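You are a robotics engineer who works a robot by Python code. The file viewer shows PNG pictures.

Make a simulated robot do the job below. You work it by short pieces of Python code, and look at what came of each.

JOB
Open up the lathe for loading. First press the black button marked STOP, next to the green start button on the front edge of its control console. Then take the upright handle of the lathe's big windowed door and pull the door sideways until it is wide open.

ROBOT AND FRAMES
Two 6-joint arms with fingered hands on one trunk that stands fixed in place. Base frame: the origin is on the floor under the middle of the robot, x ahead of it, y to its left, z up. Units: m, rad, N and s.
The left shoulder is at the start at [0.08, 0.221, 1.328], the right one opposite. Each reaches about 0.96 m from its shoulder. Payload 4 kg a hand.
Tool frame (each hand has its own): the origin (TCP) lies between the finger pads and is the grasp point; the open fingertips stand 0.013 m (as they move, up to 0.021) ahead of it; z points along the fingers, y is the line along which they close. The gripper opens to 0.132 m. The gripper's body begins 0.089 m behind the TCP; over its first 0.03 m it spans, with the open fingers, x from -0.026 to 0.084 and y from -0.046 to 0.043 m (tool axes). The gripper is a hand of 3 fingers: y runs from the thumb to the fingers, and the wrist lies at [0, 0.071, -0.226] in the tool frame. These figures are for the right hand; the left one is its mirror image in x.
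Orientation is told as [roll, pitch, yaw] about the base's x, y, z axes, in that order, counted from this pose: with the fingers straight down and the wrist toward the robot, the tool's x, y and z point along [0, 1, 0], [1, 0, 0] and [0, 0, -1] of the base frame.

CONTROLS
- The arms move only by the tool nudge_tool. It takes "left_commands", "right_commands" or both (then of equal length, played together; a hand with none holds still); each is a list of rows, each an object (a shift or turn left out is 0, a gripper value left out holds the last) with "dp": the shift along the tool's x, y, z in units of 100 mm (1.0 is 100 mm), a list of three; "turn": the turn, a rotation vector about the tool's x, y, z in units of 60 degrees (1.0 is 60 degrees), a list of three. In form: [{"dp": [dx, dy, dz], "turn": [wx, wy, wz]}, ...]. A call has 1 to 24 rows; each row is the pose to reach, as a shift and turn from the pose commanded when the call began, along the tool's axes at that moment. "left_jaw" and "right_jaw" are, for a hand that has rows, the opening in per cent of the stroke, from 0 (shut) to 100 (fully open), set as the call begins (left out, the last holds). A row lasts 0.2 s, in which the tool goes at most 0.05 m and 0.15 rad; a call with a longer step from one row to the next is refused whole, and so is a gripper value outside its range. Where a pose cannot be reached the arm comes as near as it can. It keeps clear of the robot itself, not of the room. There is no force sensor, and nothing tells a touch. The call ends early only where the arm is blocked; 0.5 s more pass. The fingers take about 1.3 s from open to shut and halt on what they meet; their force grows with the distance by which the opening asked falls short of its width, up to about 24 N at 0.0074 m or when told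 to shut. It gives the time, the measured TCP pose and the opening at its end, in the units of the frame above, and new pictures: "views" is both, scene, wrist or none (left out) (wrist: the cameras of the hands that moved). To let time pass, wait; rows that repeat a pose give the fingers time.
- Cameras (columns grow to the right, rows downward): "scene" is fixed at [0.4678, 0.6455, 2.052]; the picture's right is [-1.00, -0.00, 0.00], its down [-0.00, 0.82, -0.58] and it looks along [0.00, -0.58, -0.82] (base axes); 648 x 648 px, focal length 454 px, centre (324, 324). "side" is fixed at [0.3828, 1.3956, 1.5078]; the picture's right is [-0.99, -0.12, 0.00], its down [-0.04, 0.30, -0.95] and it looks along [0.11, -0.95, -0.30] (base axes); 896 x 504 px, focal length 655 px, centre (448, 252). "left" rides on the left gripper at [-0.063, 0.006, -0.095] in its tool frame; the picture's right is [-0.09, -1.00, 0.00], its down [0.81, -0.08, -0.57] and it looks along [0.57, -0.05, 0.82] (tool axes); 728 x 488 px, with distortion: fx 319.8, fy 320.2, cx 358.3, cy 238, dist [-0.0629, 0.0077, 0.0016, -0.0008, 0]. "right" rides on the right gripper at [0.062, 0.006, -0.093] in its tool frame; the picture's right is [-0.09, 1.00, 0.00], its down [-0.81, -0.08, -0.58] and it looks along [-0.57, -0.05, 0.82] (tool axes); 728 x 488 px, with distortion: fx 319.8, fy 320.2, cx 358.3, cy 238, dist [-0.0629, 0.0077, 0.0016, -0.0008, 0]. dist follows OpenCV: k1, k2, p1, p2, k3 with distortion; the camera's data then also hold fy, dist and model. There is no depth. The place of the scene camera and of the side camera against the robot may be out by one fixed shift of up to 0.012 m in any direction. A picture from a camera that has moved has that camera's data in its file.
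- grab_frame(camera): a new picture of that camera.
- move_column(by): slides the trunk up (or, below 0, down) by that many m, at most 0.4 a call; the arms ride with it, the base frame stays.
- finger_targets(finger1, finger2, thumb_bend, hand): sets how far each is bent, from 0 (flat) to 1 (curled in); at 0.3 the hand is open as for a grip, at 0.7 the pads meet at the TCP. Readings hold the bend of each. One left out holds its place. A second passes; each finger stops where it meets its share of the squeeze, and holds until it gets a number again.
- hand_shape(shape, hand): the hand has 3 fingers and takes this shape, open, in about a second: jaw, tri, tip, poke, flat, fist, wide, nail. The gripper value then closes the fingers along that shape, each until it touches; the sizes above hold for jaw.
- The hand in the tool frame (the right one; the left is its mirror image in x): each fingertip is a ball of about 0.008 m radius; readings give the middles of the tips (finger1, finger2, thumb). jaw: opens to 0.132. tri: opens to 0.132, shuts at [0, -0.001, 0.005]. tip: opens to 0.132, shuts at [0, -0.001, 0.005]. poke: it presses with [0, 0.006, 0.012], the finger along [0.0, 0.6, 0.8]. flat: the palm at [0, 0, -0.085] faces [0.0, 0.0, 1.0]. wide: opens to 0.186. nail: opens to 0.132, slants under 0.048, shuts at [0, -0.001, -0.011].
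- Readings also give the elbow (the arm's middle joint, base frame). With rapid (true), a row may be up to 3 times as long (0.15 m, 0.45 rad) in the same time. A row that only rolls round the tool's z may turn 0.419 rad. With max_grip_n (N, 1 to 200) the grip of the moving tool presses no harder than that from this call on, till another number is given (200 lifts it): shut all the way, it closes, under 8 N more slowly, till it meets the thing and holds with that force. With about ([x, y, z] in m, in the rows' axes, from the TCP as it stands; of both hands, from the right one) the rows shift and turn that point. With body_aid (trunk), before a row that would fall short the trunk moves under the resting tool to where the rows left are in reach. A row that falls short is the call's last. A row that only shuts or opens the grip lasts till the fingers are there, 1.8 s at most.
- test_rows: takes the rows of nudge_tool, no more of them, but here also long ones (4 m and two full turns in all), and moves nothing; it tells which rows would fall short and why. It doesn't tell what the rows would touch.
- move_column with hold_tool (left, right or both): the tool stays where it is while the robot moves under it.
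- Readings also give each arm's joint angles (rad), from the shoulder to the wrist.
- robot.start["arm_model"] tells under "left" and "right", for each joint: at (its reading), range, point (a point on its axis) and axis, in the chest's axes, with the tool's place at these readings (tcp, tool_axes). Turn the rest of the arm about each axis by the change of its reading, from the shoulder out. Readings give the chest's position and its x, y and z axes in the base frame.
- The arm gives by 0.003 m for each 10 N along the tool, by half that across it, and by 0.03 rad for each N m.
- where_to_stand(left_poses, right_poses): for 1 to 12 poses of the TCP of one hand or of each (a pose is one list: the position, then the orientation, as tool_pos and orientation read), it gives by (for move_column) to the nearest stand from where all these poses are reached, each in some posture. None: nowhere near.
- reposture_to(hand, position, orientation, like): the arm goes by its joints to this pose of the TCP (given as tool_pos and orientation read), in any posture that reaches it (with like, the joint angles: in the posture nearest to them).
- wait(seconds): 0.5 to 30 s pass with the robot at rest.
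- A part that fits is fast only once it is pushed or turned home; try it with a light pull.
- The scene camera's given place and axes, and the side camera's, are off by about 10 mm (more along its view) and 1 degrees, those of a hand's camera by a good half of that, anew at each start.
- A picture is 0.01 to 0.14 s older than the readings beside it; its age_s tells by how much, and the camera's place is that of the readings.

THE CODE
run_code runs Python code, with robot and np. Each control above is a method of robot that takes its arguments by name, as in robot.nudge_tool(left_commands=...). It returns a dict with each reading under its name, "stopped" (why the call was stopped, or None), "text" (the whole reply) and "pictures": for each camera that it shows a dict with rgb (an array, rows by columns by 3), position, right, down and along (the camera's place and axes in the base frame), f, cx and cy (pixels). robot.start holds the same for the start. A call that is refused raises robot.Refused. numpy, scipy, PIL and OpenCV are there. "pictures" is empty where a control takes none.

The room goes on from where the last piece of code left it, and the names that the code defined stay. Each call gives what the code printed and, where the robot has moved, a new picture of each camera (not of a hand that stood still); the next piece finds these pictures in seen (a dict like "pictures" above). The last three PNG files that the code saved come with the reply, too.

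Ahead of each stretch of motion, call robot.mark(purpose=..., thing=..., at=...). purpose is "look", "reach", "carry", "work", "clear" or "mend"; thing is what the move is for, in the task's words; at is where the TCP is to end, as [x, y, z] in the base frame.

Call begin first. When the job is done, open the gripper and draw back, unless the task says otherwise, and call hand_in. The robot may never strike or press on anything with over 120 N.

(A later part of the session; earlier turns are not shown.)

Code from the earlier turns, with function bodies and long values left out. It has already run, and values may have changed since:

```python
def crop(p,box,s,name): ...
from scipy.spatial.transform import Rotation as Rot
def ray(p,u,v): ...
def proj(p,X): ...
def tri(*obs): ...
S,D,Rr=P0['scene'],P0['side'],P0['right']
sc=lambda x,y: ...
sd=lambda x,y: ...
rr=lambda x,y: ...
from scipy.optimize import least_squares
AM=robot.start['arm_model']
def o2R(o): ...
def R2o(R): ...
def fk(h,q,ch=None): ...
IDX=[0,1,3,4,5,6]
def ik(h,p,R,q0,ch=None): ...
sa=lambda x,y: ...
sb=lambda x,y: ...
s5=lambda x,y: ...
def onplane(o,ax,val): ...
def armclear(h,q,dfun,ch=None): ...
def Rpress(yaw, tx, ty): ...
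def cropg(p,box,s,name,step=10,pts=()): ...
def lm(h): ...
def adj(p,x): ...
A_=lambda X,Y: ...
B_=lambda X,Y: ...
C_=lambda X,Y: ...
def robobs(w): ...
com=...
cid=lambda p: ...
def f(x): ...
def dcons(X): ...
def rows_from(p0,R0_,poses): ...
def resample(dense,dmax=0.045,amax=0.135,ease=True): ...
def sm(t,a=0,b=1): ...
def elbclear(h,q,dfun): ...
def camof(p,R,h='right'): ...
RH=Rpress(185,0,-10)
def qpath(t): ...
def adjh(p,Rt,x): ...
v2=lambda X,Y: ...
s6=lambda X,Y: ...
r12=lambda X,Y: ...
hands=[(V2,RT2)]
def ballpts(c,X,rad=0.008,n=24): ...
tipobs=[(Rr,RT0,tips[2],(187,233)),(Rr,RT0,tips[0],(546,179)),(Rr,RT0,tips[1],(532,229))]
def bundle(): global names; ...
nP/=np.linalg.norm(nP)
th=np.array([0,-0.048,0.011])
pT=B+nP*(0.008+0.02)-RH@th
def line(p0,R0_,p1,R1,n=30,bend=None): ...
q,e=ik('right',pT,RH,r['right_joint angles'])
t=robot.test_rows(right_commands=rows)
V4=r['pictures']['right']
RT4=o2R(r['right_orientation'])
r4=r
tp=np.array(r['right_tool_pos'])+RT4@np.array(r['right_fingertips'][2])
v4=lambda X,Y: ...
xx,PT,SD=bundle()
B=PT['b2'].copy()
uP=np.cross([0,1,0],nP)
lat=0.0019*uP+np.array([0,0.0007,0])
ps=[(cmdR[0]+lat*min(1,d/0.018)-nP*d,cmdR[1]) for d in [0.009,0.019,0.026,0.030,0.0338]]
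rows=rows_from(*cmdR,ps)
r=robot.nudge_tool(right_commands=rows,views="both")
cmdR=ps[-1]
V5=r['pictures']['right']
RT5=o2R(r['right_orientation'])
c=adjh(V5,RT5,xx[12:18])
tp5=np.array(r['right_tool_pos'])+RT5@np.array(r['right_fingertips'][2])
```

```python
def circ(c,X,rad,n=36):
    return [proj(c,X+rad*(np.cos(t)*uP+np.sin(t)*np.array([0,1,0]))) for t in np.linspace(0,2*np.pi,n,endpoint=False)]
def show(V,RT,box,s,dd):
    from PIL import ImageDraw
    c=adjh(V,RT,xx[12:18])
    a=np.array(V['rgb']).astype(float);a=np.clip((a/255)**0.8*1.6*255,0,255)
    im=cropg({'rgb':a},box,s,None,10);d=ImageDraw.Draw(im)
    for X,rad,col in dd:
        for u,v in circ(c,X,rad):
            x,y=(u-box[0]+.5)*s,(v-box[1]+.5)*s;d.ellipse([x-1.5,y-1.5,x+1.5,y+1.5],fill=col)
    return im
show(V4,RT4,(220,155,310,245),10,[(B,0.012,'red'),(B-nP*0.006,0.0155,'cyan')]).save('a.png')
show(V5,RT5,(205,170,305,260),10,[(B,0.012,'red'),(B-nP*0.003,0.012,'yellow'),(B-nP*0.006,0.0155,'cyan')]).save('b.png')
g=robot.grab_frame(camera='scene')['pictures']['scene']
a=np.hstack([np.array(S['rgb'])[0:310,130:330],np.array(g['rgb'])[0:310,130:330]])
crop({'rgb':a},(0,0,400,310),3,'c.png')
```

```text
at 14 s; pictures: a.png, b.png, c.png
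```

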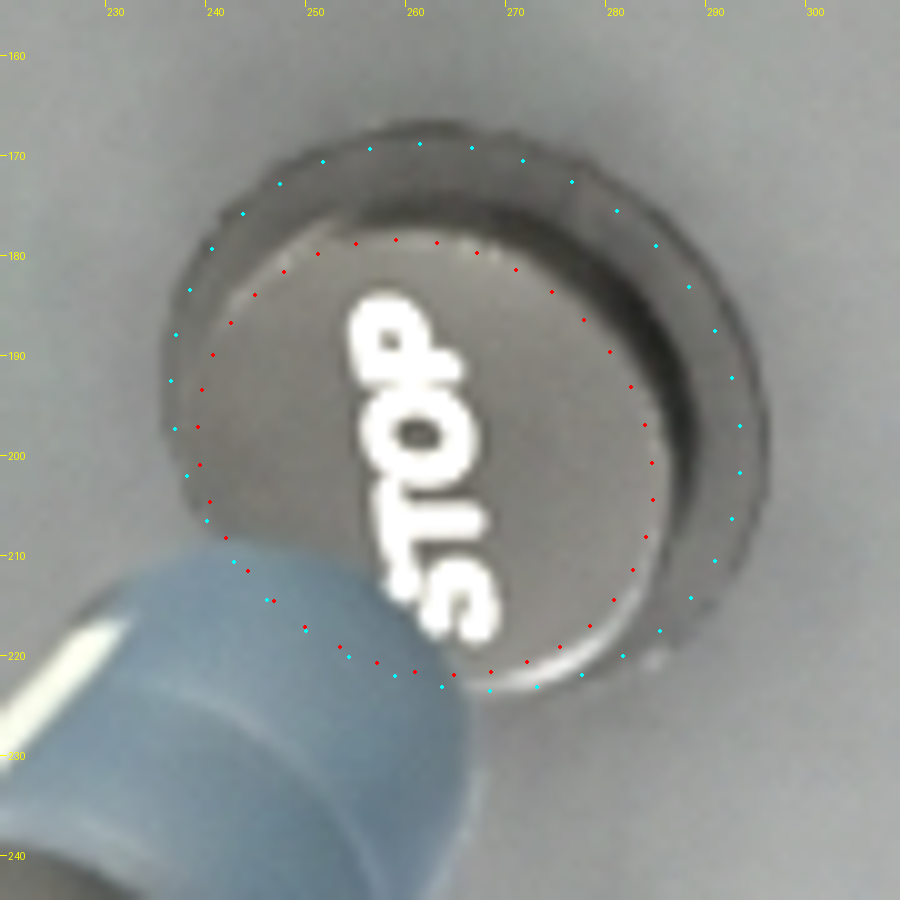

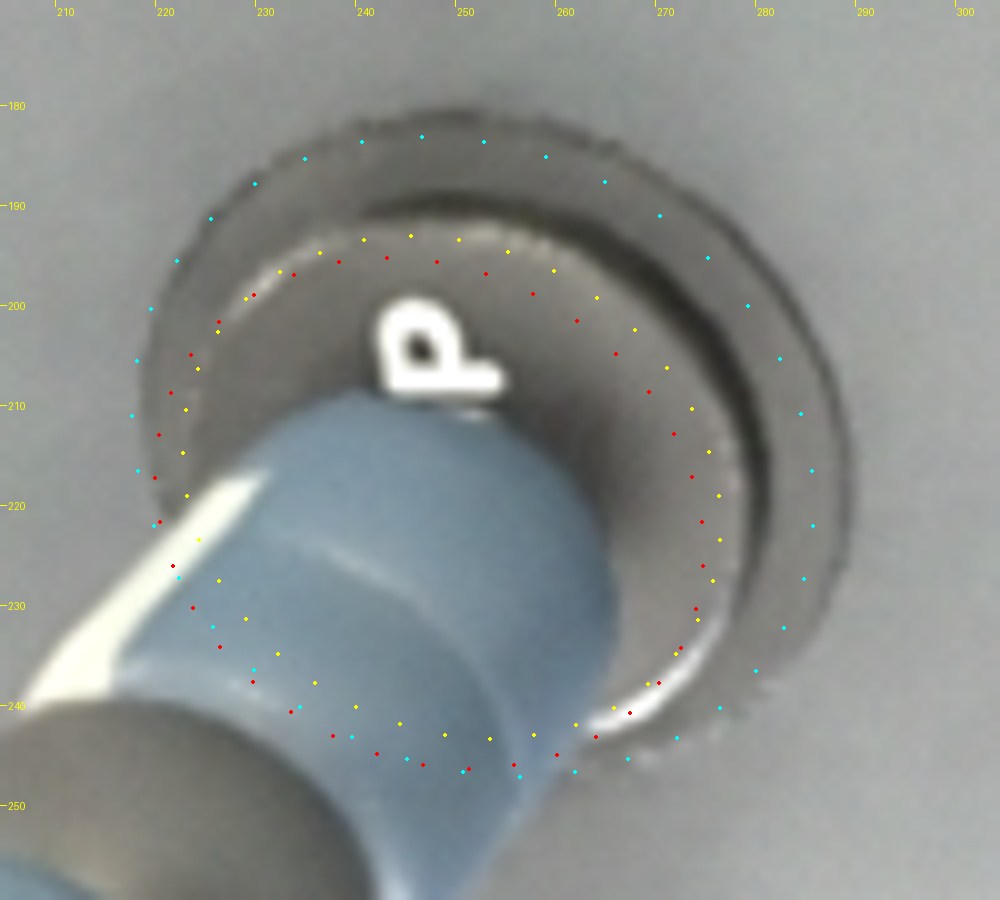

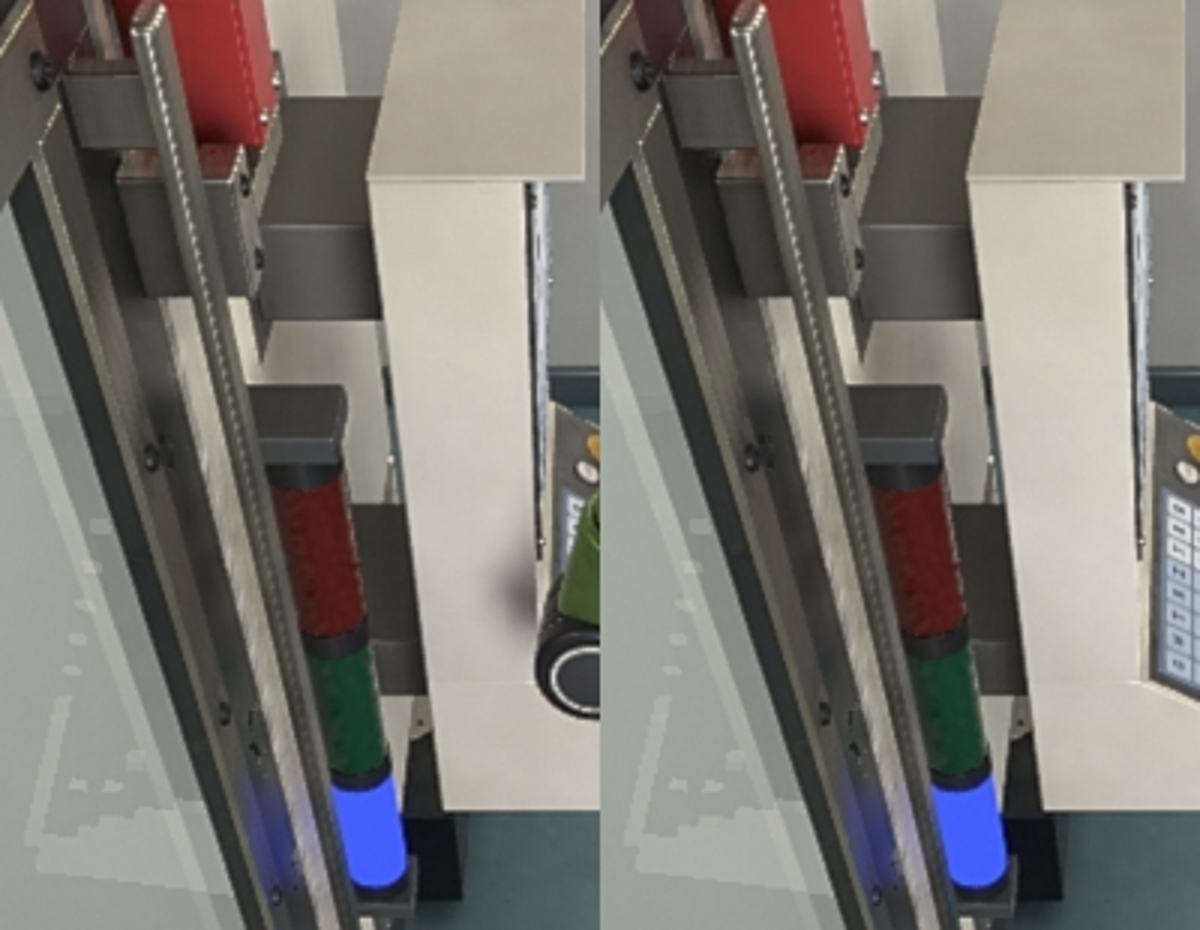

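```python
r5=r
ps=[(cmdR[0]-nP*0.003,cmdR[1])]
robot.mark(purpose="work",thing="black STOP button",at=ps[-1][0].round(3).tolist())
r=robot.nudge_tool(right_commands=rows_from(*cmdR,ps),views="both");cmdR=ps[-1]
for k in ['stopped','right_bend','right_fingertips','right_tool_pos','right_orientation']: print(k,r[k])
V6=r['pictures']['right'];RT6=o2R(r['right_orientation'])
tp6=np.array(r['right_tool_pos'])+RT6@np.array(r['right_fingertips'][2])
print('thumb rel: normal,slope,y',(tp6-B)@nP,(tp6-B)@uP,(tp6-B)[1], 'moved',(np.array(r['right_tool_pos'])-r5['right_tool_pos'])@nP)
show(V6,RT6,(205,170,305,260),10,[(B,0.012,'red'),(B-nP*0.003,0.012,'yellow'),(B-nP*0.006,0.0155,'cyan')]).save('b.png')
```

```text
stopped None
right_bend [0.46, 0.46, 0.46]
right_fingertips [[0.012, 0.0477, 0.0051], [-0.0116, 0.0464, 0.0057], [0.0003, -0.0492, 0.0033]]
right_tool_pos [0.2669, -0.7379, 1.0501]
right_orientation [0.232, 0.545, -3.042]
thumb rel: normal,slope,y 0.006226626095851819 0.00023008297964166672 0.00011480258431950663 moved -0.000411525931997744
at 15 s; pictures: scene, side, b.png
```

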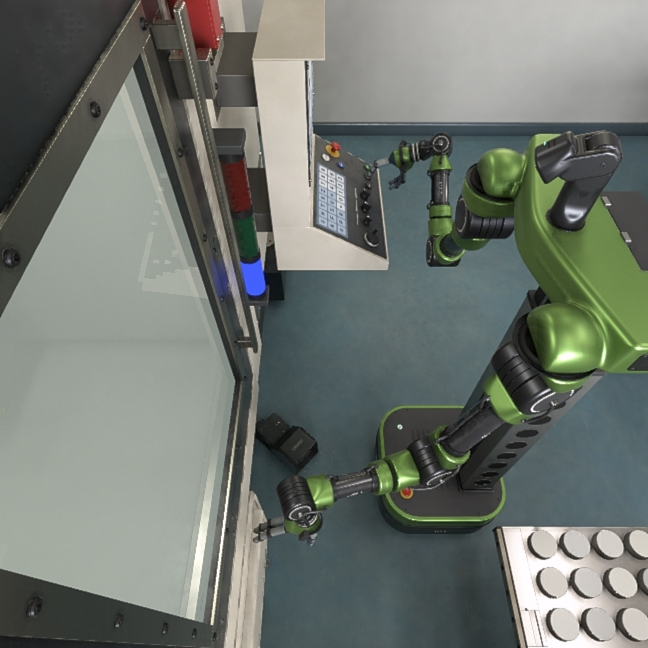

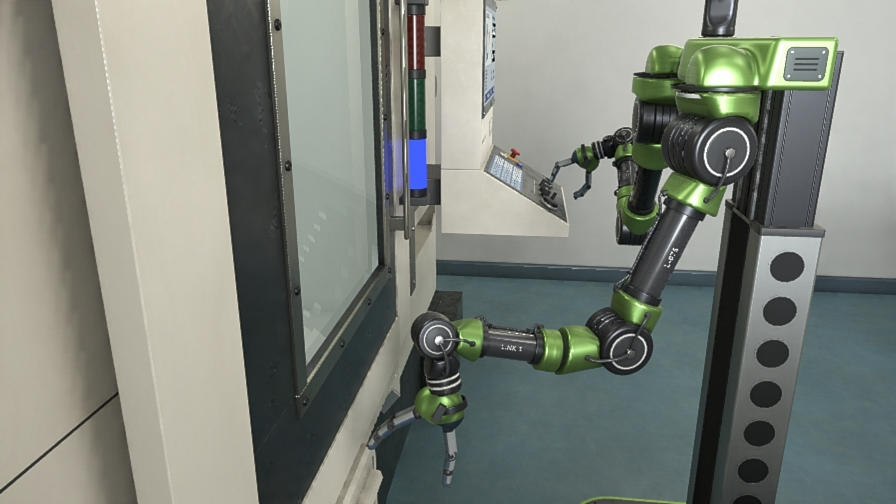

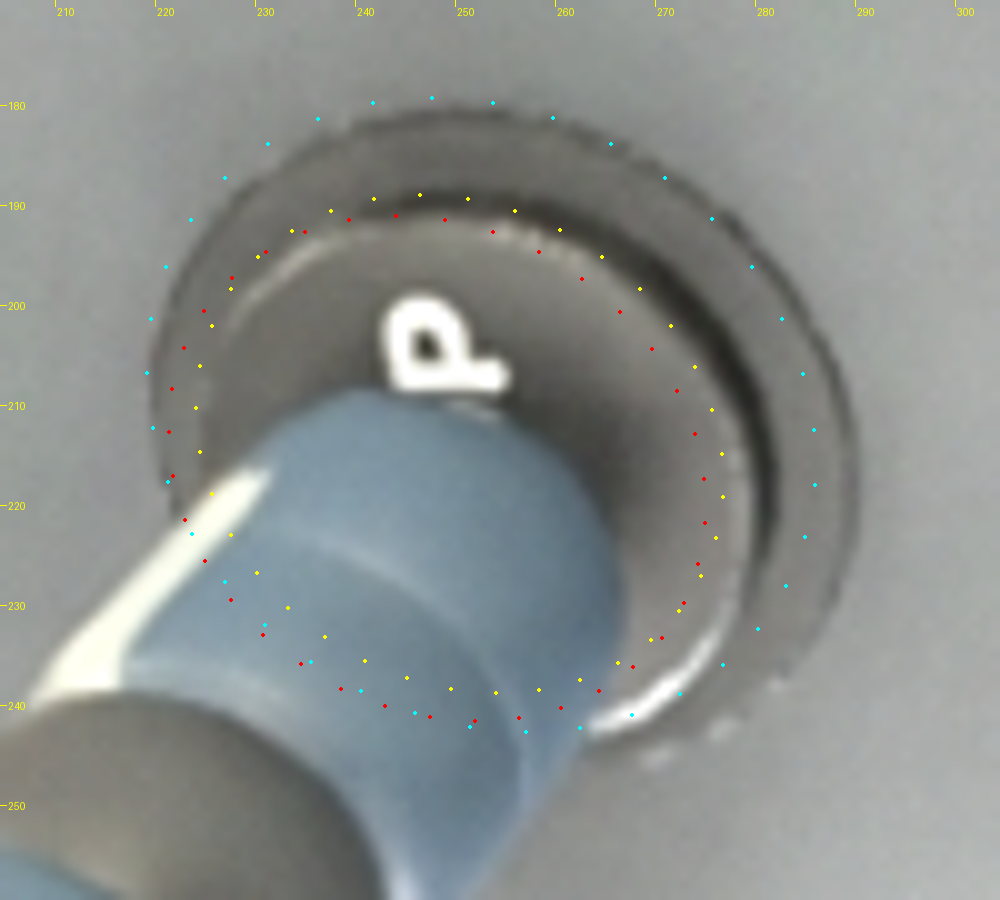

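```python
ps=[(cmdR[0]+nP*d,cmdR[1]) for d in [0.015,0.045,0.085,0.12,0.14]]
rows=rows_from(*cmdR,ps)
q,e=ik('right',ps[-1][0],cmdR[1],r['right_joint angles']);print(q,e)
t=robot.test_rows(right_commands=rows);print(t['text'])
assert 'every row is in reach' in t['text']
robot.mark(purpose="clear",thing="black STOP button",at=ps[-1][0].round(3).tolist())
r=robot.nudge_tool(right_commands=rows,views="both");cmdR=ps[-1]
print(r['text'])
Sc,Dc=adj(S,xx[:6]),adj(D,xx[6:12])
def onpl(c,u,v,ax,val):
    p,d=ray(c,u,v); return p+d*(val-p[ax])/d[ax]
for nm,o in [('top near L',s5(470,48)),('top near R',s5(500,52)),('top far L',s5(497,0)),('top far R',s5(527,8)),('bracket root',s5(355,125)),('bracket front',s5(483,125)),('bracket rootfar',s5(368,98))]:
    print(nm,onpl(Sc,o[1],o[2],1,0.02), onpl(Sc,o[1],o[2],2,1.82))
for u in (401.5,407): print('side bar edge',onpl(Dc,u,120,1,0.01))
print('door left edge',onpl(Dc,95,0,0,0.68),onpl(Dc,172,500,0,0.68))
for z in (0.5,0.6,0.7,0.8): X=onpl(Sc,497,528,2,z);print('cart',X,proj(Dc,X))
```

```text
[ 1.6836  0.6663  0.      1.8778 -1.7342  1.8557 -0.8314] 4.449539641663192e-08
every row is in reach
right fingertips at the last pose, as now bent (base frame): [[0.16, -0.755, 1.139], [0.16, -0.731, 1.134], [0.242, -0.735, 1.186]]
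t: 16.1
left_tool_pos: [0.5742, 0.4002, 0.7841]
left_orientation: [0.185, -0.464, -0.044]
left_grip_width: 0.1319
left_shape: jaw
left_bend: [0.3, 0.3, 0.3]
left_fingertips: [[-0.0118, 0.0743, 0.0048], [0.0121, 0.0735, 0.005], [0.0001, -0.0752, 0.0034]]
left_joint angles: [0.3, 0.262, 0.0, 1.531, -0.23, -1.962, -0.312]
left_elbow: [0.2043, 0.2623, 0.9784]
right_tool_pos: [0.1965, -0.7374, 1.1642]
right_orientation: [0.224, 0.528, -3.045]
right_grip_width: 0.0782
right_shape: jaw
right_bend: [0.46, 0.46, 0.47]
right_fingertips: [[0.012, 0.0477, 0.0051], [-0.0116, 0.0464, 0.0057], [0.0003, -0.0492, 0.0033]]
right_joint angles: [1.696, 0.668, 0.0, 1.878, -1.724, 1.861, -0.831]
right_elbow: [0.0494, -0.4803, 1.0569]
right joints allow a turn about the tool's z of: [1.745, -0.175]
trunk travel left (down, up): [-0.58, 0.26]
chest position: [-0.0, -0.0014, 1.3289]
chest axes: [[1.0, 0.0001, -0.0011], [-0.0001, 1.0, 0.0011], [0.0011, -0.0011, 1.0]]
top near L [0.6489 0.02   1.8459] [ 0.6703 -0.054   1.82  ]
top near R [0.6419 0.02   1.845 ] [ 0.6617 -0.0514  1.82  ]
top far L [0.6399 0.02   1.8557] [ 0.6693 -0.0872  1.82  ]
top far R [0.6332 0.02   1.8541] [ 0.66   -0.0815  1.82  ]
bracket root [0.6816 0.02   1.8293] [ 0.6901 -0.0049  1.82  ]
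bracket front [0.6501 0.02   1.8294] [ 0.6574 -0.005   1.82  ]
bracket rootfar [0.6766 0.02   1.8352] [ 0.6904 -0.0215  1.82  ]
side bar edge [0.6511 0.01   1.3416]
side bar edge [0.6393 0.01   1.3418]
door left edge [0.68   0.9422 1.5262] [0.68   0.9411 1.1129]
cart [-0.0881  0.3161  0.5   ] [756.0819 585.2832]
cart [-0.0526  0.3372  0.6   ] [747.4943 549.4578]
cart [-0.017   0.3583  0.7   ] [738.2295 510.8079]
cart [0.0185 0.3794 0.8   ] [728.2043 468.9856]
at 16 s; pictures: scene, right, side
```

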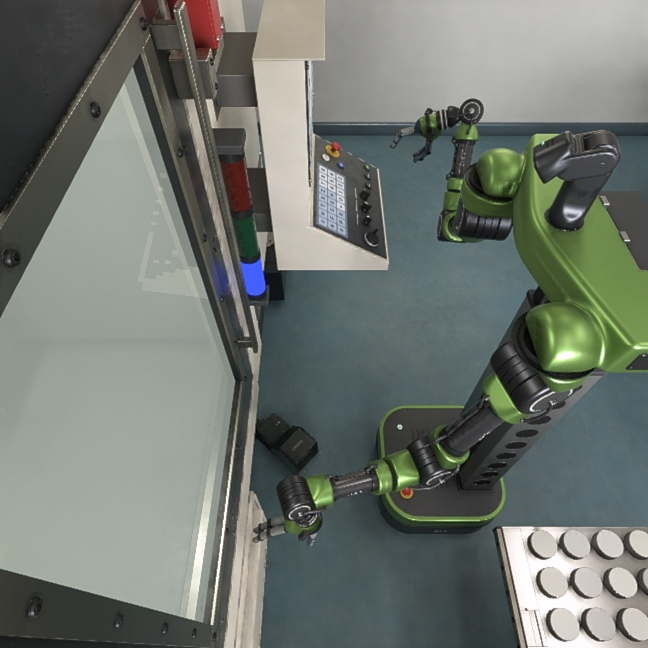

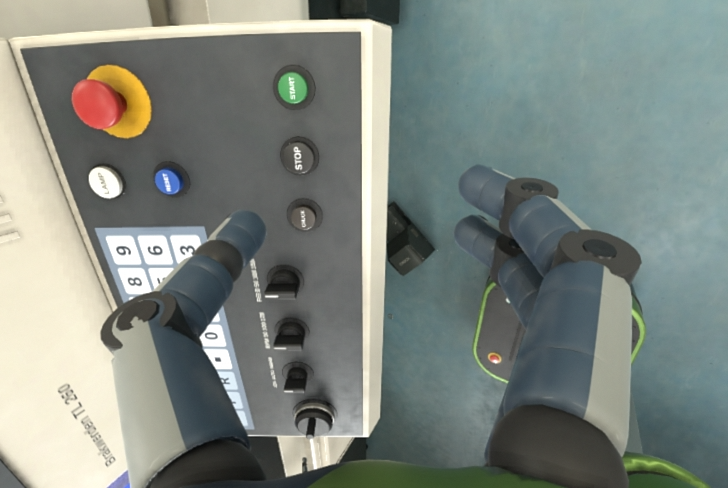

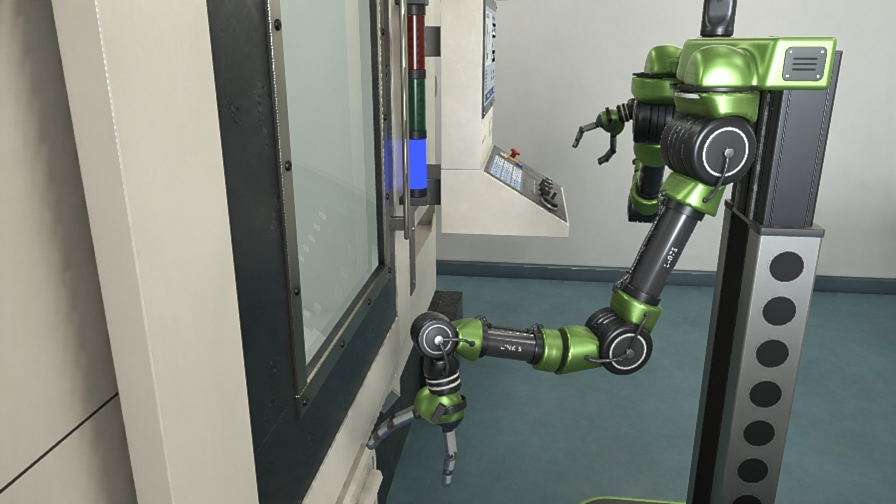

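```python
qL=np.array(r['left_joint angles']);rgL=np.array(AM['left']['range'])
def Rgrip(sgn,yaw=0,pitch=0):
    z=np.array([1.,0,0]);y=np.array([0,sgn,0.]);R=np.c_[np.cross(y,z),y,z]
    return Rot.from_euler('z',np.radians(yaw)).as_matrix()@Rot.from_euler('y',np.radians(pitch)).as_matrix()@R
for sgn in(-1,1):
  for z in(1.2,1.3,1.45):
    R=Rgrip(sgn);sols=[]
    for s4 in(-2,-1,0,1,2):
      for s5_ in(-1.3,1.3):
        for s6_ in(-2,0,2):
          q,e=ik('left',np.array([0.645,0.005,z]),R,[-0.5,0.1,0,2,s4,s5_,s6_])
          if e<1e-4 and not any(np.abs(q-x).max()<0.05 for x in sols): sols.append(q)
    for q in sols:
        print('sgn',sgn,'z',z)
        for y in np.arange(0.005,0.95,0.05):
            q,e=ik('left',np.array([0.645,y,z]),R,q)
            if round((y-0.005)/0.05)%3==0: print('   ',round(y,2),q[IDX].round(2),round(e,3),fk('left',q)[2][3].round(2))
```

```text
sgn -1 z 1.2
    0.0 [-0.7   0.37  1.96 -1.45 -1.45 -0.77] 0.0 [0.21 0.11 0.99]
    0.16 [-0.38  0.2   2.22 -1.19 -1.25 -0.91] 0.0 [0.18 0.18 0.97]
    0.31 [ 0.04  0.14  2.3  -0.79 -1.04 -1.1 ] 0.0 [0.17 0.22 0.96]
    0.46 [ 0.45  0.22  2.18 -0.33 -0.87 -1.35] 0.0 [0.19 0.27 0.97]
    0.61 [ 0.75  0.41  1.9   0.07 -0.74 -1.62] 0.0 [0.21 0.34 1.  ]
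    0.76 [ 0.94  0.67  1.44  0.45 -0.58 -1.95] 0.0 [0.23 0.43 1.06]
    0.9 [ 1.07  1.15  0.51  1.36 -0.38 -2.91] 0.0 [0.25 0.53 1.21]
sgn -1 z 1.2
    0.0 [-0.7   0.37  1.96  1.69  1.45  2.37] 0.0 [0.21 0.11 0.99]
    0.16 [-0.38  0.2   2.22  1.95  1.25  2.23] 0.0 [0.18 0.18 0.97]
    0.31 [0.04 0.14 2.3  2.35 1.04 2.05] 0.0 [0.17 0.22 0.96]
    0.46 [0.45 0.22 2.19 2.81 0.87 1.79] 0.0 [0.19 0.27 0.97]
    0.61 [0.65 0.37 1.92 2.86 0.71 1.79] 0.043 [0.22 0.32 0.99]
    0.76 [0.8  0.59 1.49 2.86 0.47 1.83] 0.078 [0.25 0.39 1.04]
    0.9 [ 1.07  1.27  0.25  1.7  -0.38  3.  ] 0.007 [0.26 0.54 1.25]
sgn -1 z 1.3
    0.0 [-0.7   0.56  2.02 -1.42 -1.48 -1.02] 0.0 [0.26 0.07 1.03]
    0.16 [-0.38  0.43  2.29 -1.12 -1.38 -1.19] 0.0 [0.26 0.15 1.  ]
    0.31 [ 0.04  0.39  2.37 -0.69 -1.27 -1.33] 0.0 [0.26 0.23 1.  ]
    0.46 [ 0.45  0.45  2.25 -0.27 -1.14 -1.45] 0.0 [0.26 0.31 1.01]
    0.61 [ 0.75  0.59  1.96  0.06 -0.98 -1.6 ] 0.0 [0.26 0.38 1.04]
    0.76 [ 0.94  0.81  1.5   0.35 -0.77 -1.82] 0.0 [0.26 0.46 1.1 ]
    0.9 [ 1.07  1.21  0.67  0.9  -0.48 -2.41] 0.0 [0.26 0.54 1.23]
sgn -1 z 1.3
    0.0 [-0.7   0.56  2.02  1.72  1.48  2.12] 0.0 [0.26 0.07 1.03]
    0.16 [-0.38  0.43  2.29  2.02  1.38  1.95] 0.0 [0.26 0.15 1.  ]
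    0.31 [0.04 0.39 2.37 2.45 1.27 1.81] 0.0 [0.26 0.23 1.  ]
    0.46 [0.45 0.45 2.25 2.86 1.14 1.69] 0.001 [0.26 0.31 1.01]
    0.61 [0.62 0.55 1.99 2.86 0.97 1.73] 0.052 [0.27 0.35 1.03]
    0.76 [0.78 0.73 1.59 2.86 0.7  1.79] 0.088 [0.28 0.42 1.07]
    0.9 [ 1.07  1.5   0.03  1.71 -0.39  3.  ] 0.016 [0.26 0.55 1.34]
sgn -1 z 1.45
    0.0 [-0.7   0.91  1.97 -1.4  -1.53 -1.32] 0.0 [0.32 0.01 1.13]
    0.16 [-0.38  0.85  2.23 -1.08 -1.54 -1.52] 0.0 [0.37 0.11 1.11]
    0.31 [ 0.04  0.84  2.31 -0.66 -1.58 -1.58] 0.0 [0.38 0.23 1.11]
    0.46 [ 0.45  0.86  2.19 -0.25 -1.48 -1.55] 0.0 [0.36 0.35 1.11]
    0.61 [ 0.75  0.93  1.9   0.05 -1.27 -1.59] 0.0 [0.32 0.44 1.14]
    0.76 [ 0.94  1.09  1.45  0.29 -0.99 -1.73] 0.0 [0.29 0.5  1.19]
    0.9 [ 1.07  1.49  0.53  0.73 -0.57 -2.21] 0.0 [0.26 0.55 1.34]
sgn -1 z 1.45
    0.0 [-0.7   0.91  1.97  1.74  1.53  1.83] 0.0 [0.32 0.01 1.13]
    0.16 [-0.38  0.86  2.23  2.06  1.54  1.62] 0.0 [0.37 0.11 1.11]
    0.31 [0.04 0.84 2.31 2.48 1.58 1.56] 0.0 [0.38 0.23 1.11]
    0.46 [0.43 0.86 2.19 2.86 1.49 1.6 ] 0.005 [0.36 0.35 1.11]
    0.61 [0.61 0.91 1.95 2.86 1.29 1.65] 0.058 [0.34 0.4  1.13]
    0.76 [0.76 1.02 1.56 2.86 0.99 1.73] 0.097 [0.33 0.46 1.17]
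    0.9 [0.94 1.69 0.03 2.86 0.07 1.87] 0.099 [0.3  0.52 1.41]
sgn 1 z 1.2
    0.0 [-0.4   0.21  2.21 -2.76  0.88 -1.82] 0.0 [0.18 0.18 0.97]
    0.16 [ 0.02  0.14  2.3  -2.29  1.06 -2.07] 0.0 [0.17 0.22 0.96]
    0.31 [ 0.43  0.22  2.2  -1.91  1.28 -2.25] 0.0 [0.19 0.27 0.97]
    0.46 [ 0.73  0.39  1.92 -1.67  1.47 -2.39] 0.0 [0.21 0.34 1.  ]
    0.61 [ 0.93  0.65  1.47 -1.54  1.62 -2.59] 0.0 [0.23 0.43 1.05]
    0.76 [ 1.06  1.09  0.62 -1.54  1.76 -3.  ] 0.0 [0.25 0.53 1.19]
    0.9 [ 1.14  1.24  0.41 -1.6   1.65 -3.  ] 0.098 [0.23 0.55 1.24]
sgn 1 z 1.2
    0.0 [-0.4   0.21  2.21  0.39 -0.88  1.32] 0.0 [0.18 0.18 0.97]
    0.16 [ 0.02  0.14  2.3   0.85 -1.06  1.07] 0.0 [0.17 0.22 0.96]
    0.31 [ 0.43  0.22  2.2   1.23 -1.28  0.89] 0.0 [0.19 0.27 0.97]
    0.46 [ 0.73  0.39  1.92  1.48 -1.47  0.75] 0.0 [0.21 0.34 1.  ]
    0.61 [ 0.93  0.65  1.47  1.6  -1.62  0.55] 0.0 [0.23 0.43 1.05]
    0.76 [ 1.06  1.09  0.62  1.6  -1.76  0.14] 0.0 [0.25 0.53 1.19]
    0.9 [ 1.14  1.32  0.21  1.54 -1.65 -0.04] 0.093 [0.24 0.56 1.27]
sgn 1 z 1.3
    0.0 [-0.4   0.44  2.28 -2.82  1.16 -1.7 ] 0.0 [0.26 0.14 1.  ]
    0.16 [ 0.02  0.39  2.37 -2.39  1.29 -1.83] 0.0 [0.26 0.22 1.  ]
    0.31 [ 0.43  0.44  2.26 -1.98  1.39 -1.97] 0.0 [0.26 0.3  1.01]
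    0.46 [ 0.73  0.58  1.98 -1.69  1.49 -2.15] 0.0 [0.26 0.38 1.04]
    0.61 [ 0.93  0.79  1.54 -1.53  1.61 -2.38] 0.0 [0.26 0.46 1.09]
    0.76 [ 1.06  1.17  0.75 -1.51  1.75 -2.78] 0.0 [0.26 0.53 1.22]
    0.9 [ 1.14  1.41  0.28 -1.57  1.66 -3.  ] 0.086 [0.24 0.56 1.3 ]
sgn 1 z 1.3
    0.0 [-0.4   0.44  2.28  0.32 -1.16  1.44] 0.0 [0.26 0.14 1.  ]
    0.16 [ 0.02  0.39  2.37  0.75 -1.29  1.32] 0.0 [0.26 0.22 1.  ]
    0.31 [ 0.43  0.44  2.26  1.16 -1.39  1.17] 0.0 [0.26 0.3  1.01]
    0.46 [ 0.73  0.58  1.98  1.45 -1.49  0.99] 0.0 [0.26 0.38 1.04]
    0.61 [ 0.93  0.79  1.54  1.61 -1.61  0.76] 0.0 [0.26 0.46 1.09]
    0.76 [ 1.06  1.17  0.75  1.64 -1.75  0.36] 0.0 [0.26 0.53 1.22]
    0.9 [ 1.14  1.44  0.21  1.57 -1.66  0.08] 0.085 [0.24 0.56 1.32]
sgn 1 z 1.45
    0.0 [-0.4   0.86  2.22 -2.85  1.51 -1.59] 0.0 [0.36 0.1  1.11]
    0.16 [ 0.02  0.84  2.31 -2.43  1.58 -1.56] 0.0 [0.38 0.23 1.11]
    0.31 [ 0.43  0.86  2.2  -2.01  1.54 -1.64] 0.0 [0.36 0.35 1.11]
    0.46 [ 0.73  0.93  1.92 -1.71  1.53 -1.86] 0.0 [0.32 0.44 1.13]
    0.61 [ 0.93  1.08  1.48 -1.52  1.6  -2.15] 0.0 [0.29 0.5  1.19]
    0.76 [ 1.06  1.44  0.64 -1.48  1.73 -2.63] 0.0 [0.26 0.55 1.32]
    0.9 [ 1.14  1.62  0.21 -1.53  1.64 -2.89] 0.092 [0.24 0.56 1.38]
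sgn 1 z 1.45
    0.0 [-0.4   0.86  2.22  0.3  -1.51  1.55] 0.0 [0.36 0.1  1.11]
    0.16 [ 0.02  0.84  2.31  0.71 -1.58  1.58] 0.0 [0.38 0.23 1.11]
    0.31 [ 0.43  0.86  2.2   1.13 -1.54  1.5 ] 0.0 [0.36 0.35 1.11]
    0.46 [ 0.73  0.93  1.93  1.44 -1.53  1.28] 0.0 [0.32 0.44 1.13]
    0.61 [ 0.93  1.08  1.48  1.62 -1.6   0.99] 0.0 [0.29 0.5  1.18]
    0.76 [ 1.06  1.44  0.64  1.66 -1.73  0.51] 0.0 [0.26 0.55 1.32]
    0.9 [ 1.14  1.62  0.21  1.62 -1.64  0.25] 0.092 [0.24 0.56 1.38]
at 16 s; pictures: none, as the robot has not moved
```

```python
RG=Rgrip(-1);zG=1.28
pL0=np.array(r['left_tool_pos']);RL0=o2R(r['left_orientation'])
pPre=np.array([0.56,0.005,zG])
qPre,e=ik('left',pPre,RG,[-0.7,0.5,0,2,-1.4,-1.5,-1]);print(qPre,e)
offL=pL0-fk('left',qL)[0];print(offL)
hp=np.array([[0,0.082,0.013],[0,-0.084,0.013],[0.02,0.082,0.005],[-0.02,0.082,0.005],[0,0.08,-0.04],[0,-0.084,-0.04],[-0.084,0,-0.09],[0,0,0.021]])
def lpath(t,bump):
    q=qL+(qPre-qL)*np.array([sm(t,0,1)*0.3+0.7*t,t,0,t,t,t,t])
    q[1]-=bump*np.sin(np.pi*t)**1.0*(1-0.4*t)
    return q
for bump in(0.3,0.45,0.6):
    out=[]
    for t in np.linspace(0,1,11):
        a,b,pts,ax=fk('left',lpath(t,bump));a=a+offL*(1-t)
        out.append(np.r_[a,(a+hp@b.T)[:,0].max(),pts[3],lpath(t,bump)[1]])
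    print(bump);print(np.array(out).round(3))
```

```text
[-0.843   0.409   0.      2.2256 -1.5449 -1.5566 -1.0642] 7.004988312370451e-13
[ 0.0015 -0.0003 -0.0004]
0.3
[[0.574 0.4   0.784 0.653 0.207 0.26  0.976 0.262]
 [0.562 0.375 0.779 0.641 0.184 0.243 0.967 0.188]
 [0.559 0.345 0.786 0.635 0.165 0.229 0.961 0.129]
 [0.567 0.311 0.807 0.637 0.152 0.219 0.958 0.093]
 [0.583 0.27  0.843 0.645 0.147 0.211 0.958 0.081]
 [0.602 0.22  0.895 0.653 0.15  0.201 0.959 0.096]
 [0.618 0.164 0.962 0.656 0.16  0.186 0.962 0.133]
 [0.624 0.107 1.039 0.649 0.173 0.166 0.967 0.19 ]
 [0.615 0.057 1.122 0.635 0.186 0.14  0.976 0.26 ]
 [0.592 0.021 1.205 0.613 0.196 0.112 0.987 0.335]
 [0.56  0.005 1.28  0.581 0.202 0.083 0.999 0.409]]
0.45
[[ 0.574  0.4    0.784  0.653  0.207  0.26   0.976  0.262]
 [ 0.538  0.369  0.757  0.617  0.169  0.239  0.963  0.143]
 [ 0.514  0.34   0.748  0.592  0.135  0.226  0.956  0.048]
 [ 0.508  0.312  0.758  0.582  0.112  0.22   0.953 -0.014]
 [ 0.522  0.278  0.788  0.587  0.103  0.217  0.952 -0.039]
 [ 0.549  0.235  0.838  0.603  0.107  0.213  0.953 -0.024]
 [ 0.579  0.181  0.908  0.619  0.123  0.202  0.954  0.025]
 [ 0.6    0.121  0.994  0.627  0.145  0.182  0.959  0.103]
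 [ 0.604  0.065  1.091  0.624  0.169  0.153  0.968  0.2  ]
 [ 0.589  0.023  1.19   0.61   0.188  0.119  0.982  0.305]
 [ 0.56   0.005  1.28   0.581  0.202  0.083  0.999  0.409]]
0.6
[[ 0.574  0.4    0.784  0.653  0.207  0.26   0.976  0.262]
 [ 0.513  0.364  0.736  0.593  0.153  0.236  0.959  0.099]
 [ 0.466  0.335  0.714  0.546  0.105  0.223  0.952 -0.033]
 [ 0.445  0.312  0.716  0.521  0.072  0.221  0.951 -0.121]
 [ 0.455  0.288  0.741  0.523  0.058  0.223  0.952 -0.159]
 [ 0.489  0.252  0.788  0.545  0.064  0.225  0.952 -0.144]
 [ 0.534  0.2    0.859  0.576  0.086  0.218  0.951 -0.083]
 [ 0.573  0.136  0.952  0.602  0.117  0.198  0.954  0.015]
 [ 0.592  0.074  1.061  0.611  0.151  0.166  0.962  0.14 ]
 [ 0.586  0.026  1.175  0.607  0.181  0.126  0.978  0.276]
 [ 0.56   0.005  1.28   0.581  0.202  0.083  0.999  0.409]]
at 16 s; pictures: none, as the robot has not moved
```

```python
def bez(P,t):
    P=[np.array(p,float) for p in P]
    while len(P)>1: P=[a+(b-a)*t for a,b in zip(P[:-1],P[1:])]
    return P[0]
rv=Rot.from_matrix(RL0.T@RG).as_rotvec();print(np.linalg.norm(rv))
for k in(1.0,1.4):
    dense=[];q=qL.copy();out=[]
    for i,t in enumerate(np.linspace(0,1,61)):
        p=bez([pL0,[0.51,0.34,0.86],[0.49,0.01,1.23],pPre],t)
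        R=RL0@Rot.from_rotvec(rv*(1-(1-t)**k)).as_matrix()
        dense.append((p,R))
        if i%3==0:
            q,e=ik('left',p-offL*(1-t),R,q)
            out.append(np.r_[p,(p+hp@R.T)[:,0].max(),q[IDX],e,fk('left',q)[2][3]])
    print(k,len(resample(dense,dmax=0.045)));print(np.array(out).round(2))
    if k==1.0: d10=dense
    else: d14=dense
```

```text
1.7459960057261563
1.0 17
[[ 0.57  0.4   0.78  0.65  0.3   0.26  1.53 -0.23 -1.96 -0.31  0.    0.21
   0.26  0.98]
 [ 0.56  0.39  0.8   0.64  0.26  0.2   1.64 -0.29 -1.96 -0.33  0.    0.19
   0.25  0.97]
 [ 0.56  0.37  0.82  0.63  0.21  0.14  1.76 -0.34 -1.95 -0.35  0.    0.17
   0.24  0.96]
 [ 0.55  0.36  0.84  0.62  0.16  0.09  1.86 -0.4  -1.96 -0.36  0.    0.15
   0.23  0.96]
 [ 0.54  0.34  0.86  0.61  0.08  0.04  1.96 -0.47 -1.97 -0.37  0.    0.13
   0.22  0.96]
 [ 0.54  0.31  0.89  0.6   0.    0.01  2.06 -0.54 -1.99 -0.37  0.    0.12
   0.22  0.95]
 [ 0.53  0.29  0.92  0.6  -0.09 -0.01  2.14 -0.63 -2.01 -0.38  0.    0.11
   0.22  0.95]
 [ 0.52  0.26  0.95  0.59 -0.18 -0.03  2.21 -0.71 -2.01 -0.39  0.01  0.11
   0.22  0.95]
 [ 0.52  0.24  0.98  0.58 -0.28 -0.04  2.26 -0.81 -2.01 -0.42  0.01  0.1
   0.21  0.95]
 [ 0.52  0.21  1.01  0.58 -0.38 -0.03  2.3  -0.91 -2.01 -0.45  0.02  0.11
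   0.21  0.95]
 [ 0.52  0.18  1.04  0.57 -0.47  0.    2.33 -1.02 -2.01 -0.5   0.03  0.11
   0.2   0.95]
 [ 0.52  0.15  1.07  0.57 -0.56  0.05  2.34 -1.14 -2.01 -0.57  0.03  0.13
   0.19  0.96]
 [ 0.52  0.13  1.11  0.56 -0.64  0.11  2.34 -1.25 -2.01 -0.66  0.03  0.14
   0.17  0.96]
 [ 0.52  0.1   1.14  0.56 -0.72  0.19  2.32 -1.37 -2.01 -0.75  0.02  0.16
   0.15  0.97]
 [ 0.52  0.08  1.17  0.56 -0.79  0.27  2.3  -1.47 -2.01 -0.85  0.01  0.18
   0.12  0.98]
 [ 0.52  0.06  1.19  0.56 -0.83  0.33  2.27 -1.53 -1.97 -0.91  0.    0.19
   0.1   0.99]
 [ 0.53  0.04  1.22  0.56 -0.86  0.37  2.25 -1.57 -1.9  -0.96  0.    0.19
   0.09  0.99]
 [ 0.53  0.03  1.24  0.56 -0.87  0.4   2.24 -1.59 -1.82 -0.99  0.    0.2
   0.08  1.  ]
 [ 0.54  0.02  1.26  0.56 -0.88  0.42  2.23 -1.59 -1.74 -1.02  0.    0.2
   0.08  1.  ]
 [ 0.55  0.01  1.27  0.57 -0.87  0.42  2.22 -1.57 -1.65 -1.05  0.    0.2
   0.08  1.  ]
 [ 0.56  0.    1.28  0.58 -0.84  0.41  2.23 -1.54 -1.56 -1.06  0.    0.2
   0.08  1.  ]]
1.4 17
[[ 0.57  0.4   0.78  0.65  0.3   0.26  1.53 -0.23 -1.96 -0.31  0.    0.21
   0.26  0.98]
 [ 0.56  0.39  0.8   0.64  0.25  0.18  1.66 -0.31 -1.93 -0.34  0.    0.18
   0.25  0.97]
 [ 0.56  0.37  0.82  0.63  0.2   0.11  1.78 -0.38 -1.9  -0.36  0.    0.16
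   0.24  0.96]
 [ 0.55  0.36  0.84  0.62  0.13  0.04  1.89 -0.46 -1.87 -0.38  0.    0.13
   0.23  0.96]
 [ 0.54  0.34  0.86  0.61  0.06 -0.01  1.99 -0.54 -1.86 -0.38  0.    0.11
   0.22  0.95]
 [ 0.54  0.31  0.89  0.6  -0.03 -0.06  2.08 -0.62 -1.85 -0.39  0.    0.1
   0.22  0.95]
 [ 0.53  0.29  0.92  0.59 -0.13 -0.09  2.15 -0.72 -1.86 -0.39  0.    0.09
   0.22  0.95]
 [ 0.52  0.26  0.95  0.58 -0.23 -0.1   2.22 -0.82 -1.87 -0.41  0.    0.08
   0.22  0.95]
 [ 0.52  0.24  0.98  0.57 -0.34 -0.1   2.27 -0.92 -1.89 -0.44  0.    0.08
   0.22  0.95]
 [ 0.52  0.21  1.01  0.57 -0.44 -0.08  2.31 -1.03 -1.91 -0.48  0.    0.09
   0.22  0.95]
 [ 0.52  0.18  1.04  0.56 -0.54 -0.04  2.33 -1.14 -1.92 -0.54  0.    0.1
   0.21  0.95]
 [ 0.52  0.15  1.07  0.56 -0.63  0.    2.34 -1.25 -1.92 -0.61  0.    0.11
   0.2   0.95]
 [ 0.52  0.13  1.11  0.55 -0.7   0.05  2.35 -1.34 -1.91 -0.69  0.    0.12
   0.18  0.96]
 [ 0.52  0.1   1.14  0.55 -0.76  0.11  2.34 -1.42 -1.88 -0.76  0.    0.14
   0.17  0.96]
 [ 0.52  0.08  1.17  0.55 -0.8   0.17  2.33 -1.49 -1.84 -0.83  0.    0.15
   0.15  0.97]
 [ 0.52  0.06  1.19  0.55 -0.84  0.22  2.31 -1.53 -1.79 -0.89  0.    0.16
   0.13  0.97]
 [ 0.53  0.04  1.22  0.55 -0.86  0.27  2.3  -1.56 -1.74 -0.95  0.    0.17
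   0.12  0.98]
 [ 0.53  0.03  1.24  0.56 -0.87  0.32  2.28 -1.57 -1.69 -0.99  0.    0.18
   0.1   0.98]
 [ 0.54  0.02  1.26  0.56 -0.87  0.36  2.26 -1.57 -1.64 -1.02  0.    0.19
   0.09  0.99]
 [ 0.55  0.01  1.27  0.57 -0.86  0.38  2.24 -1.56 -1.59 -1.05  0.    0.19
   0.09  1.  ]
 [ 0.56  0.    1.28  0.58 -0.84  0.41  2.23 -1.54 -1.56 -1.06  0.    0.2
   0.08  1.  ]]
at 16 s; pictures: none, as the robot has not moved
```

```python
ps=resample(d14,dmax=0.044)
rows=rows_from(pL0,RL0,ps)
t=robot.test_rows(left_commands=rows);print(t['text'])
assert 'every row is in reach' in t['text']
robot.mark(purpose="reach",thing="upright handle of the door",at=pPre.round(3).tolist())
r=robot.nudge_tool(left_commands=rows,left_jaw=50,views="both");cmdL=ps[-1]
print(r['text'])
W1=r['pictures']['left'];rw1=r
crop(W1,(0,0,728,488),1.7,'a.png')
```

```text
every row is in reach
left fingertips at the last pose, as now bent (base frame): [[0.562, -0.068, 1.267], [0.562, -0.068, 1.291], [0.561, 0.081, 1.279]]
t: 20.7
left_tool_pos: [0.5589, 0.0074, 1.2783]
left_orientation: [1.575, 0.003, -1.567]
left_grip_width: 0.0652
left_shape: jaw
left_bend: [0.5, 0.5, 0.5]
left_fingertips: [[-0.0122, 0.041, 0.0051], [0.0121, 0.0417, 0.0044], [-0.0006, -0.0419, 0.0038]]
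left_joint angles: [-0.843, 0.398, 0.0, 2.241, -1.548, -1.555, -1.066]
left_elbow: [0.2018, 0.0868, 0.997]
right_tool_pos: [0.197, -0.7375, 1.1641]
right_orientation: [0.222, 0.528, -3.045]
right_grip_width: 0.0782
right_shape: jaw
right_bend: [0.46, 0.46, 0.47]
right_fingertips: [[0.012, 0.0477, 0.0051], [-0.0116, 0.0464, 0.0057], [0.0003, -0.0492, 0.0033]]
right_joint angles: [1.696, 0.668, 0.0, 1.881, -1.723, 1.862, -0.827]
right_elbow: [0.0494, -0.4803, 1.0569]
left joints allow a turn about the tool's z of: [1.745, -0.873]
trunk travel left (down, up): [-0.58, 0.26]
chest position: [0.0023, -0.0034, 1.3282]
chest axes: [[1.0, 0.0, -0.001], [0.0, 1.0, 0.0022], [0.001, -0.0022, 1.0]]
at 21 s; pictures: scene, left, side, a.png
```

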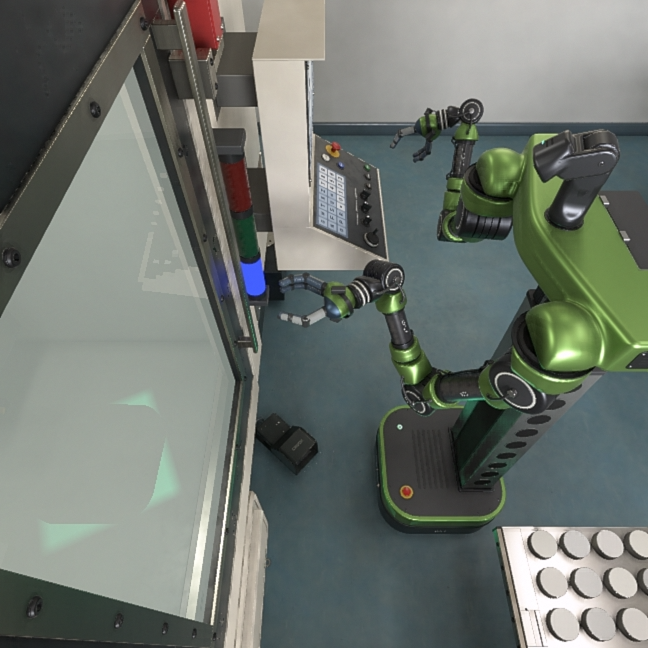

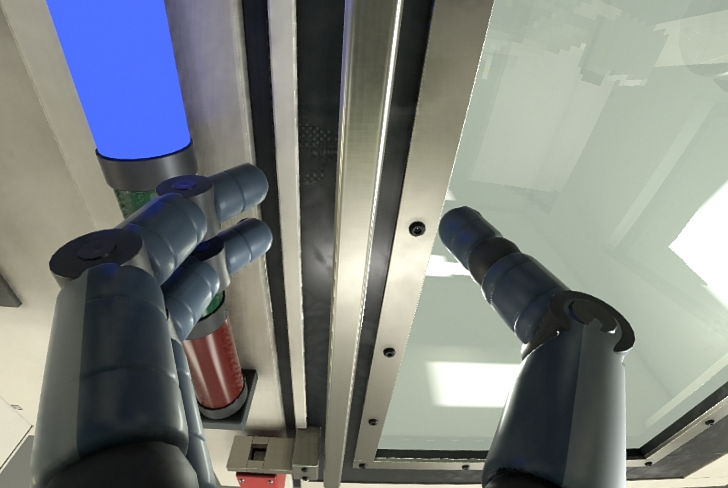

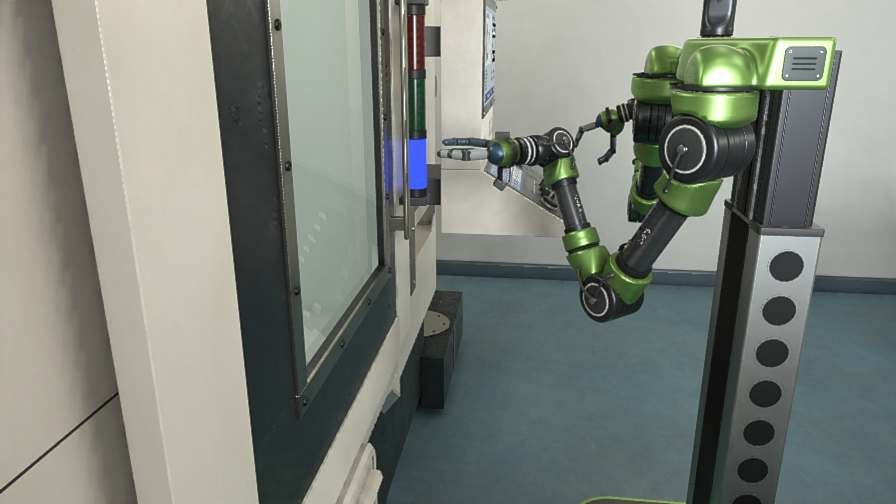

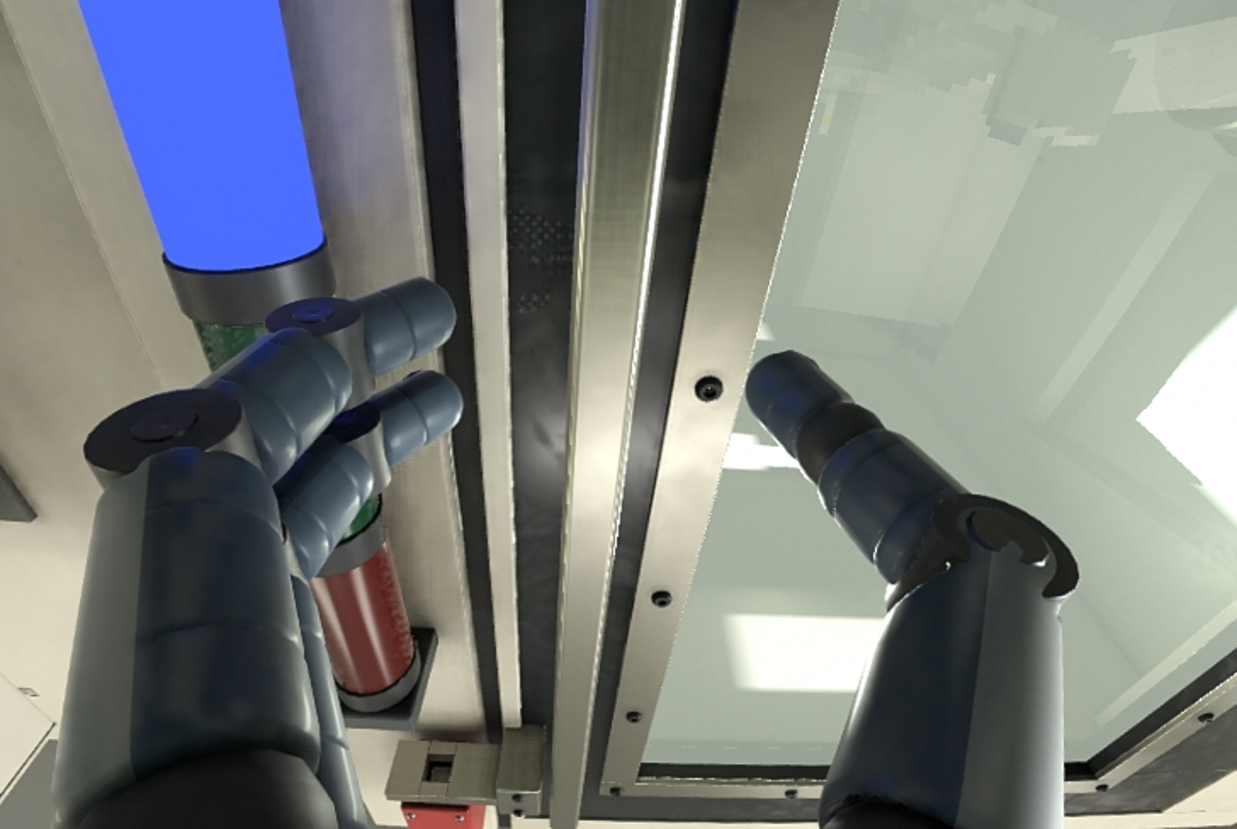

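```python
RW1=o2R(rw1['left_orientation']);pW1=np.array(rw1['left_tool_pos'])
tipsL=[pW1+RW1@np.array(t) for t in rw1['left_fingertips']]
w17=lambda X,Y:np.array([X/1.7-.5,Y/1.7-.5])
zs=[PT['s4'][2],PT['s5'][2],PT['s6'][2],PT['s7'][2]];dzs=np.mean(np.diff(zs))
scr=[(np.array([0.675,0.0608,PT['s1'][2]+dzs*k]),uv) for k,uv in [(2,w17(708,389)),(3,w17(661,598)),(4,w17(633,716)),(5,w17(616,791))]]
tob=[(tipsL[0],w17(425,312)),(tipsL[1],w17(433,401)),(tipsL[2],w17(780,384))]
def f(x):
    c=adjh(W1,RW1,x[:6])
    return np.concatenate([x[:3]/0.007,x[3:6]/0.007,x[6:9]/np.array([0.002,0.005,0.004])]+[(proj(c,P+x[6:9])-uv)/1.0 for P,uv in scr]+[(proj(c,P)-uv)/2.5 for P,uv in tob])
s=least_squares(f,np.zeros(9));print(s.cost,s.x,s.fun.round(1));XL=s.x[:6]
c=adjh(W1,RW1,XL)
for nm,uvs,xv in [('bar R',[(587,0),(577,280),(563,560)],0.643),('bar L',[(686,0),(648,280),(612,560)],0.643),('door edge strip',[(458,0),(503,0),(467,260),(507,260)],0.68),('gap',[(412,0)],0.68),('light',[(80,0),(280,0)],0.638),('frame',[(740,0),(838,0)],0.677)]:
    print(nm,[onpl(c,*w17(*uv),0,xv).round(4) for uv in uvs])
Sn,Dn=adj(seen['scene'],xx[:6]),adj(seen['side'],xx[6:12])
cropg(seen['side'],(370,110,520,200),7,'a.png',10,[proj(Dn,t) for t in tipsL])
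cropg(seen['scene'],(220,250,350,360),8,'b.png',10,[proj(Sn,t) for t in tipsL]+[proj(Sn,[x,y,1.28]) for x in(.639,.651) for y in(-.005,.02)])
```

```text
2.432247252995934 [-0.0001 -0.0056  0.0065 -0.0027 -0.0028 -0.0092 -0.0006  0.0019 -0.0006] [-0.  -0.8  0.9 -0.4 -0.4 -1.3 -0.3  0.4 -0.1  0.2  0.2 -0.1 -0.1  0.1
 -0.1 -0.4 -0.3  0.  -0.5 -0.4  0.3  0.5  0.3]
bar R [array([ 0.643 , -0.0043,  1.2033]), array([ 0.643 , -0.0026,  1.2884]), array([ 0.643 , -0.0023,  1.4445])]
bar L [array([0.643 , 0.0238, 1.2008]), array([0.643 , 0.0232, 1.2863]), array([0.643 , 0.0236, 1.4423])]
door edge strip [array([ 0.68  , -0.0495,  1.2048]), array([ 0.68  , -0.0341,  1.2038]), array([ 0.68  , -0.0511,  1.2981]), array([ 0.68  , -0.034 ,  1.2968])]
gap [array([ 0.68  , -0.0653,  1.2058])]
light [array([ 0.638 , -0.1491,  1.2106]), array([ 0.638 , -0.0901,  1.2088])]
frame [array([0.677 , 0.0459, 1.1969]), array([0.677 , 0.0792, 1.1932])]
at 21 s; pictures: a.png, b.png
```

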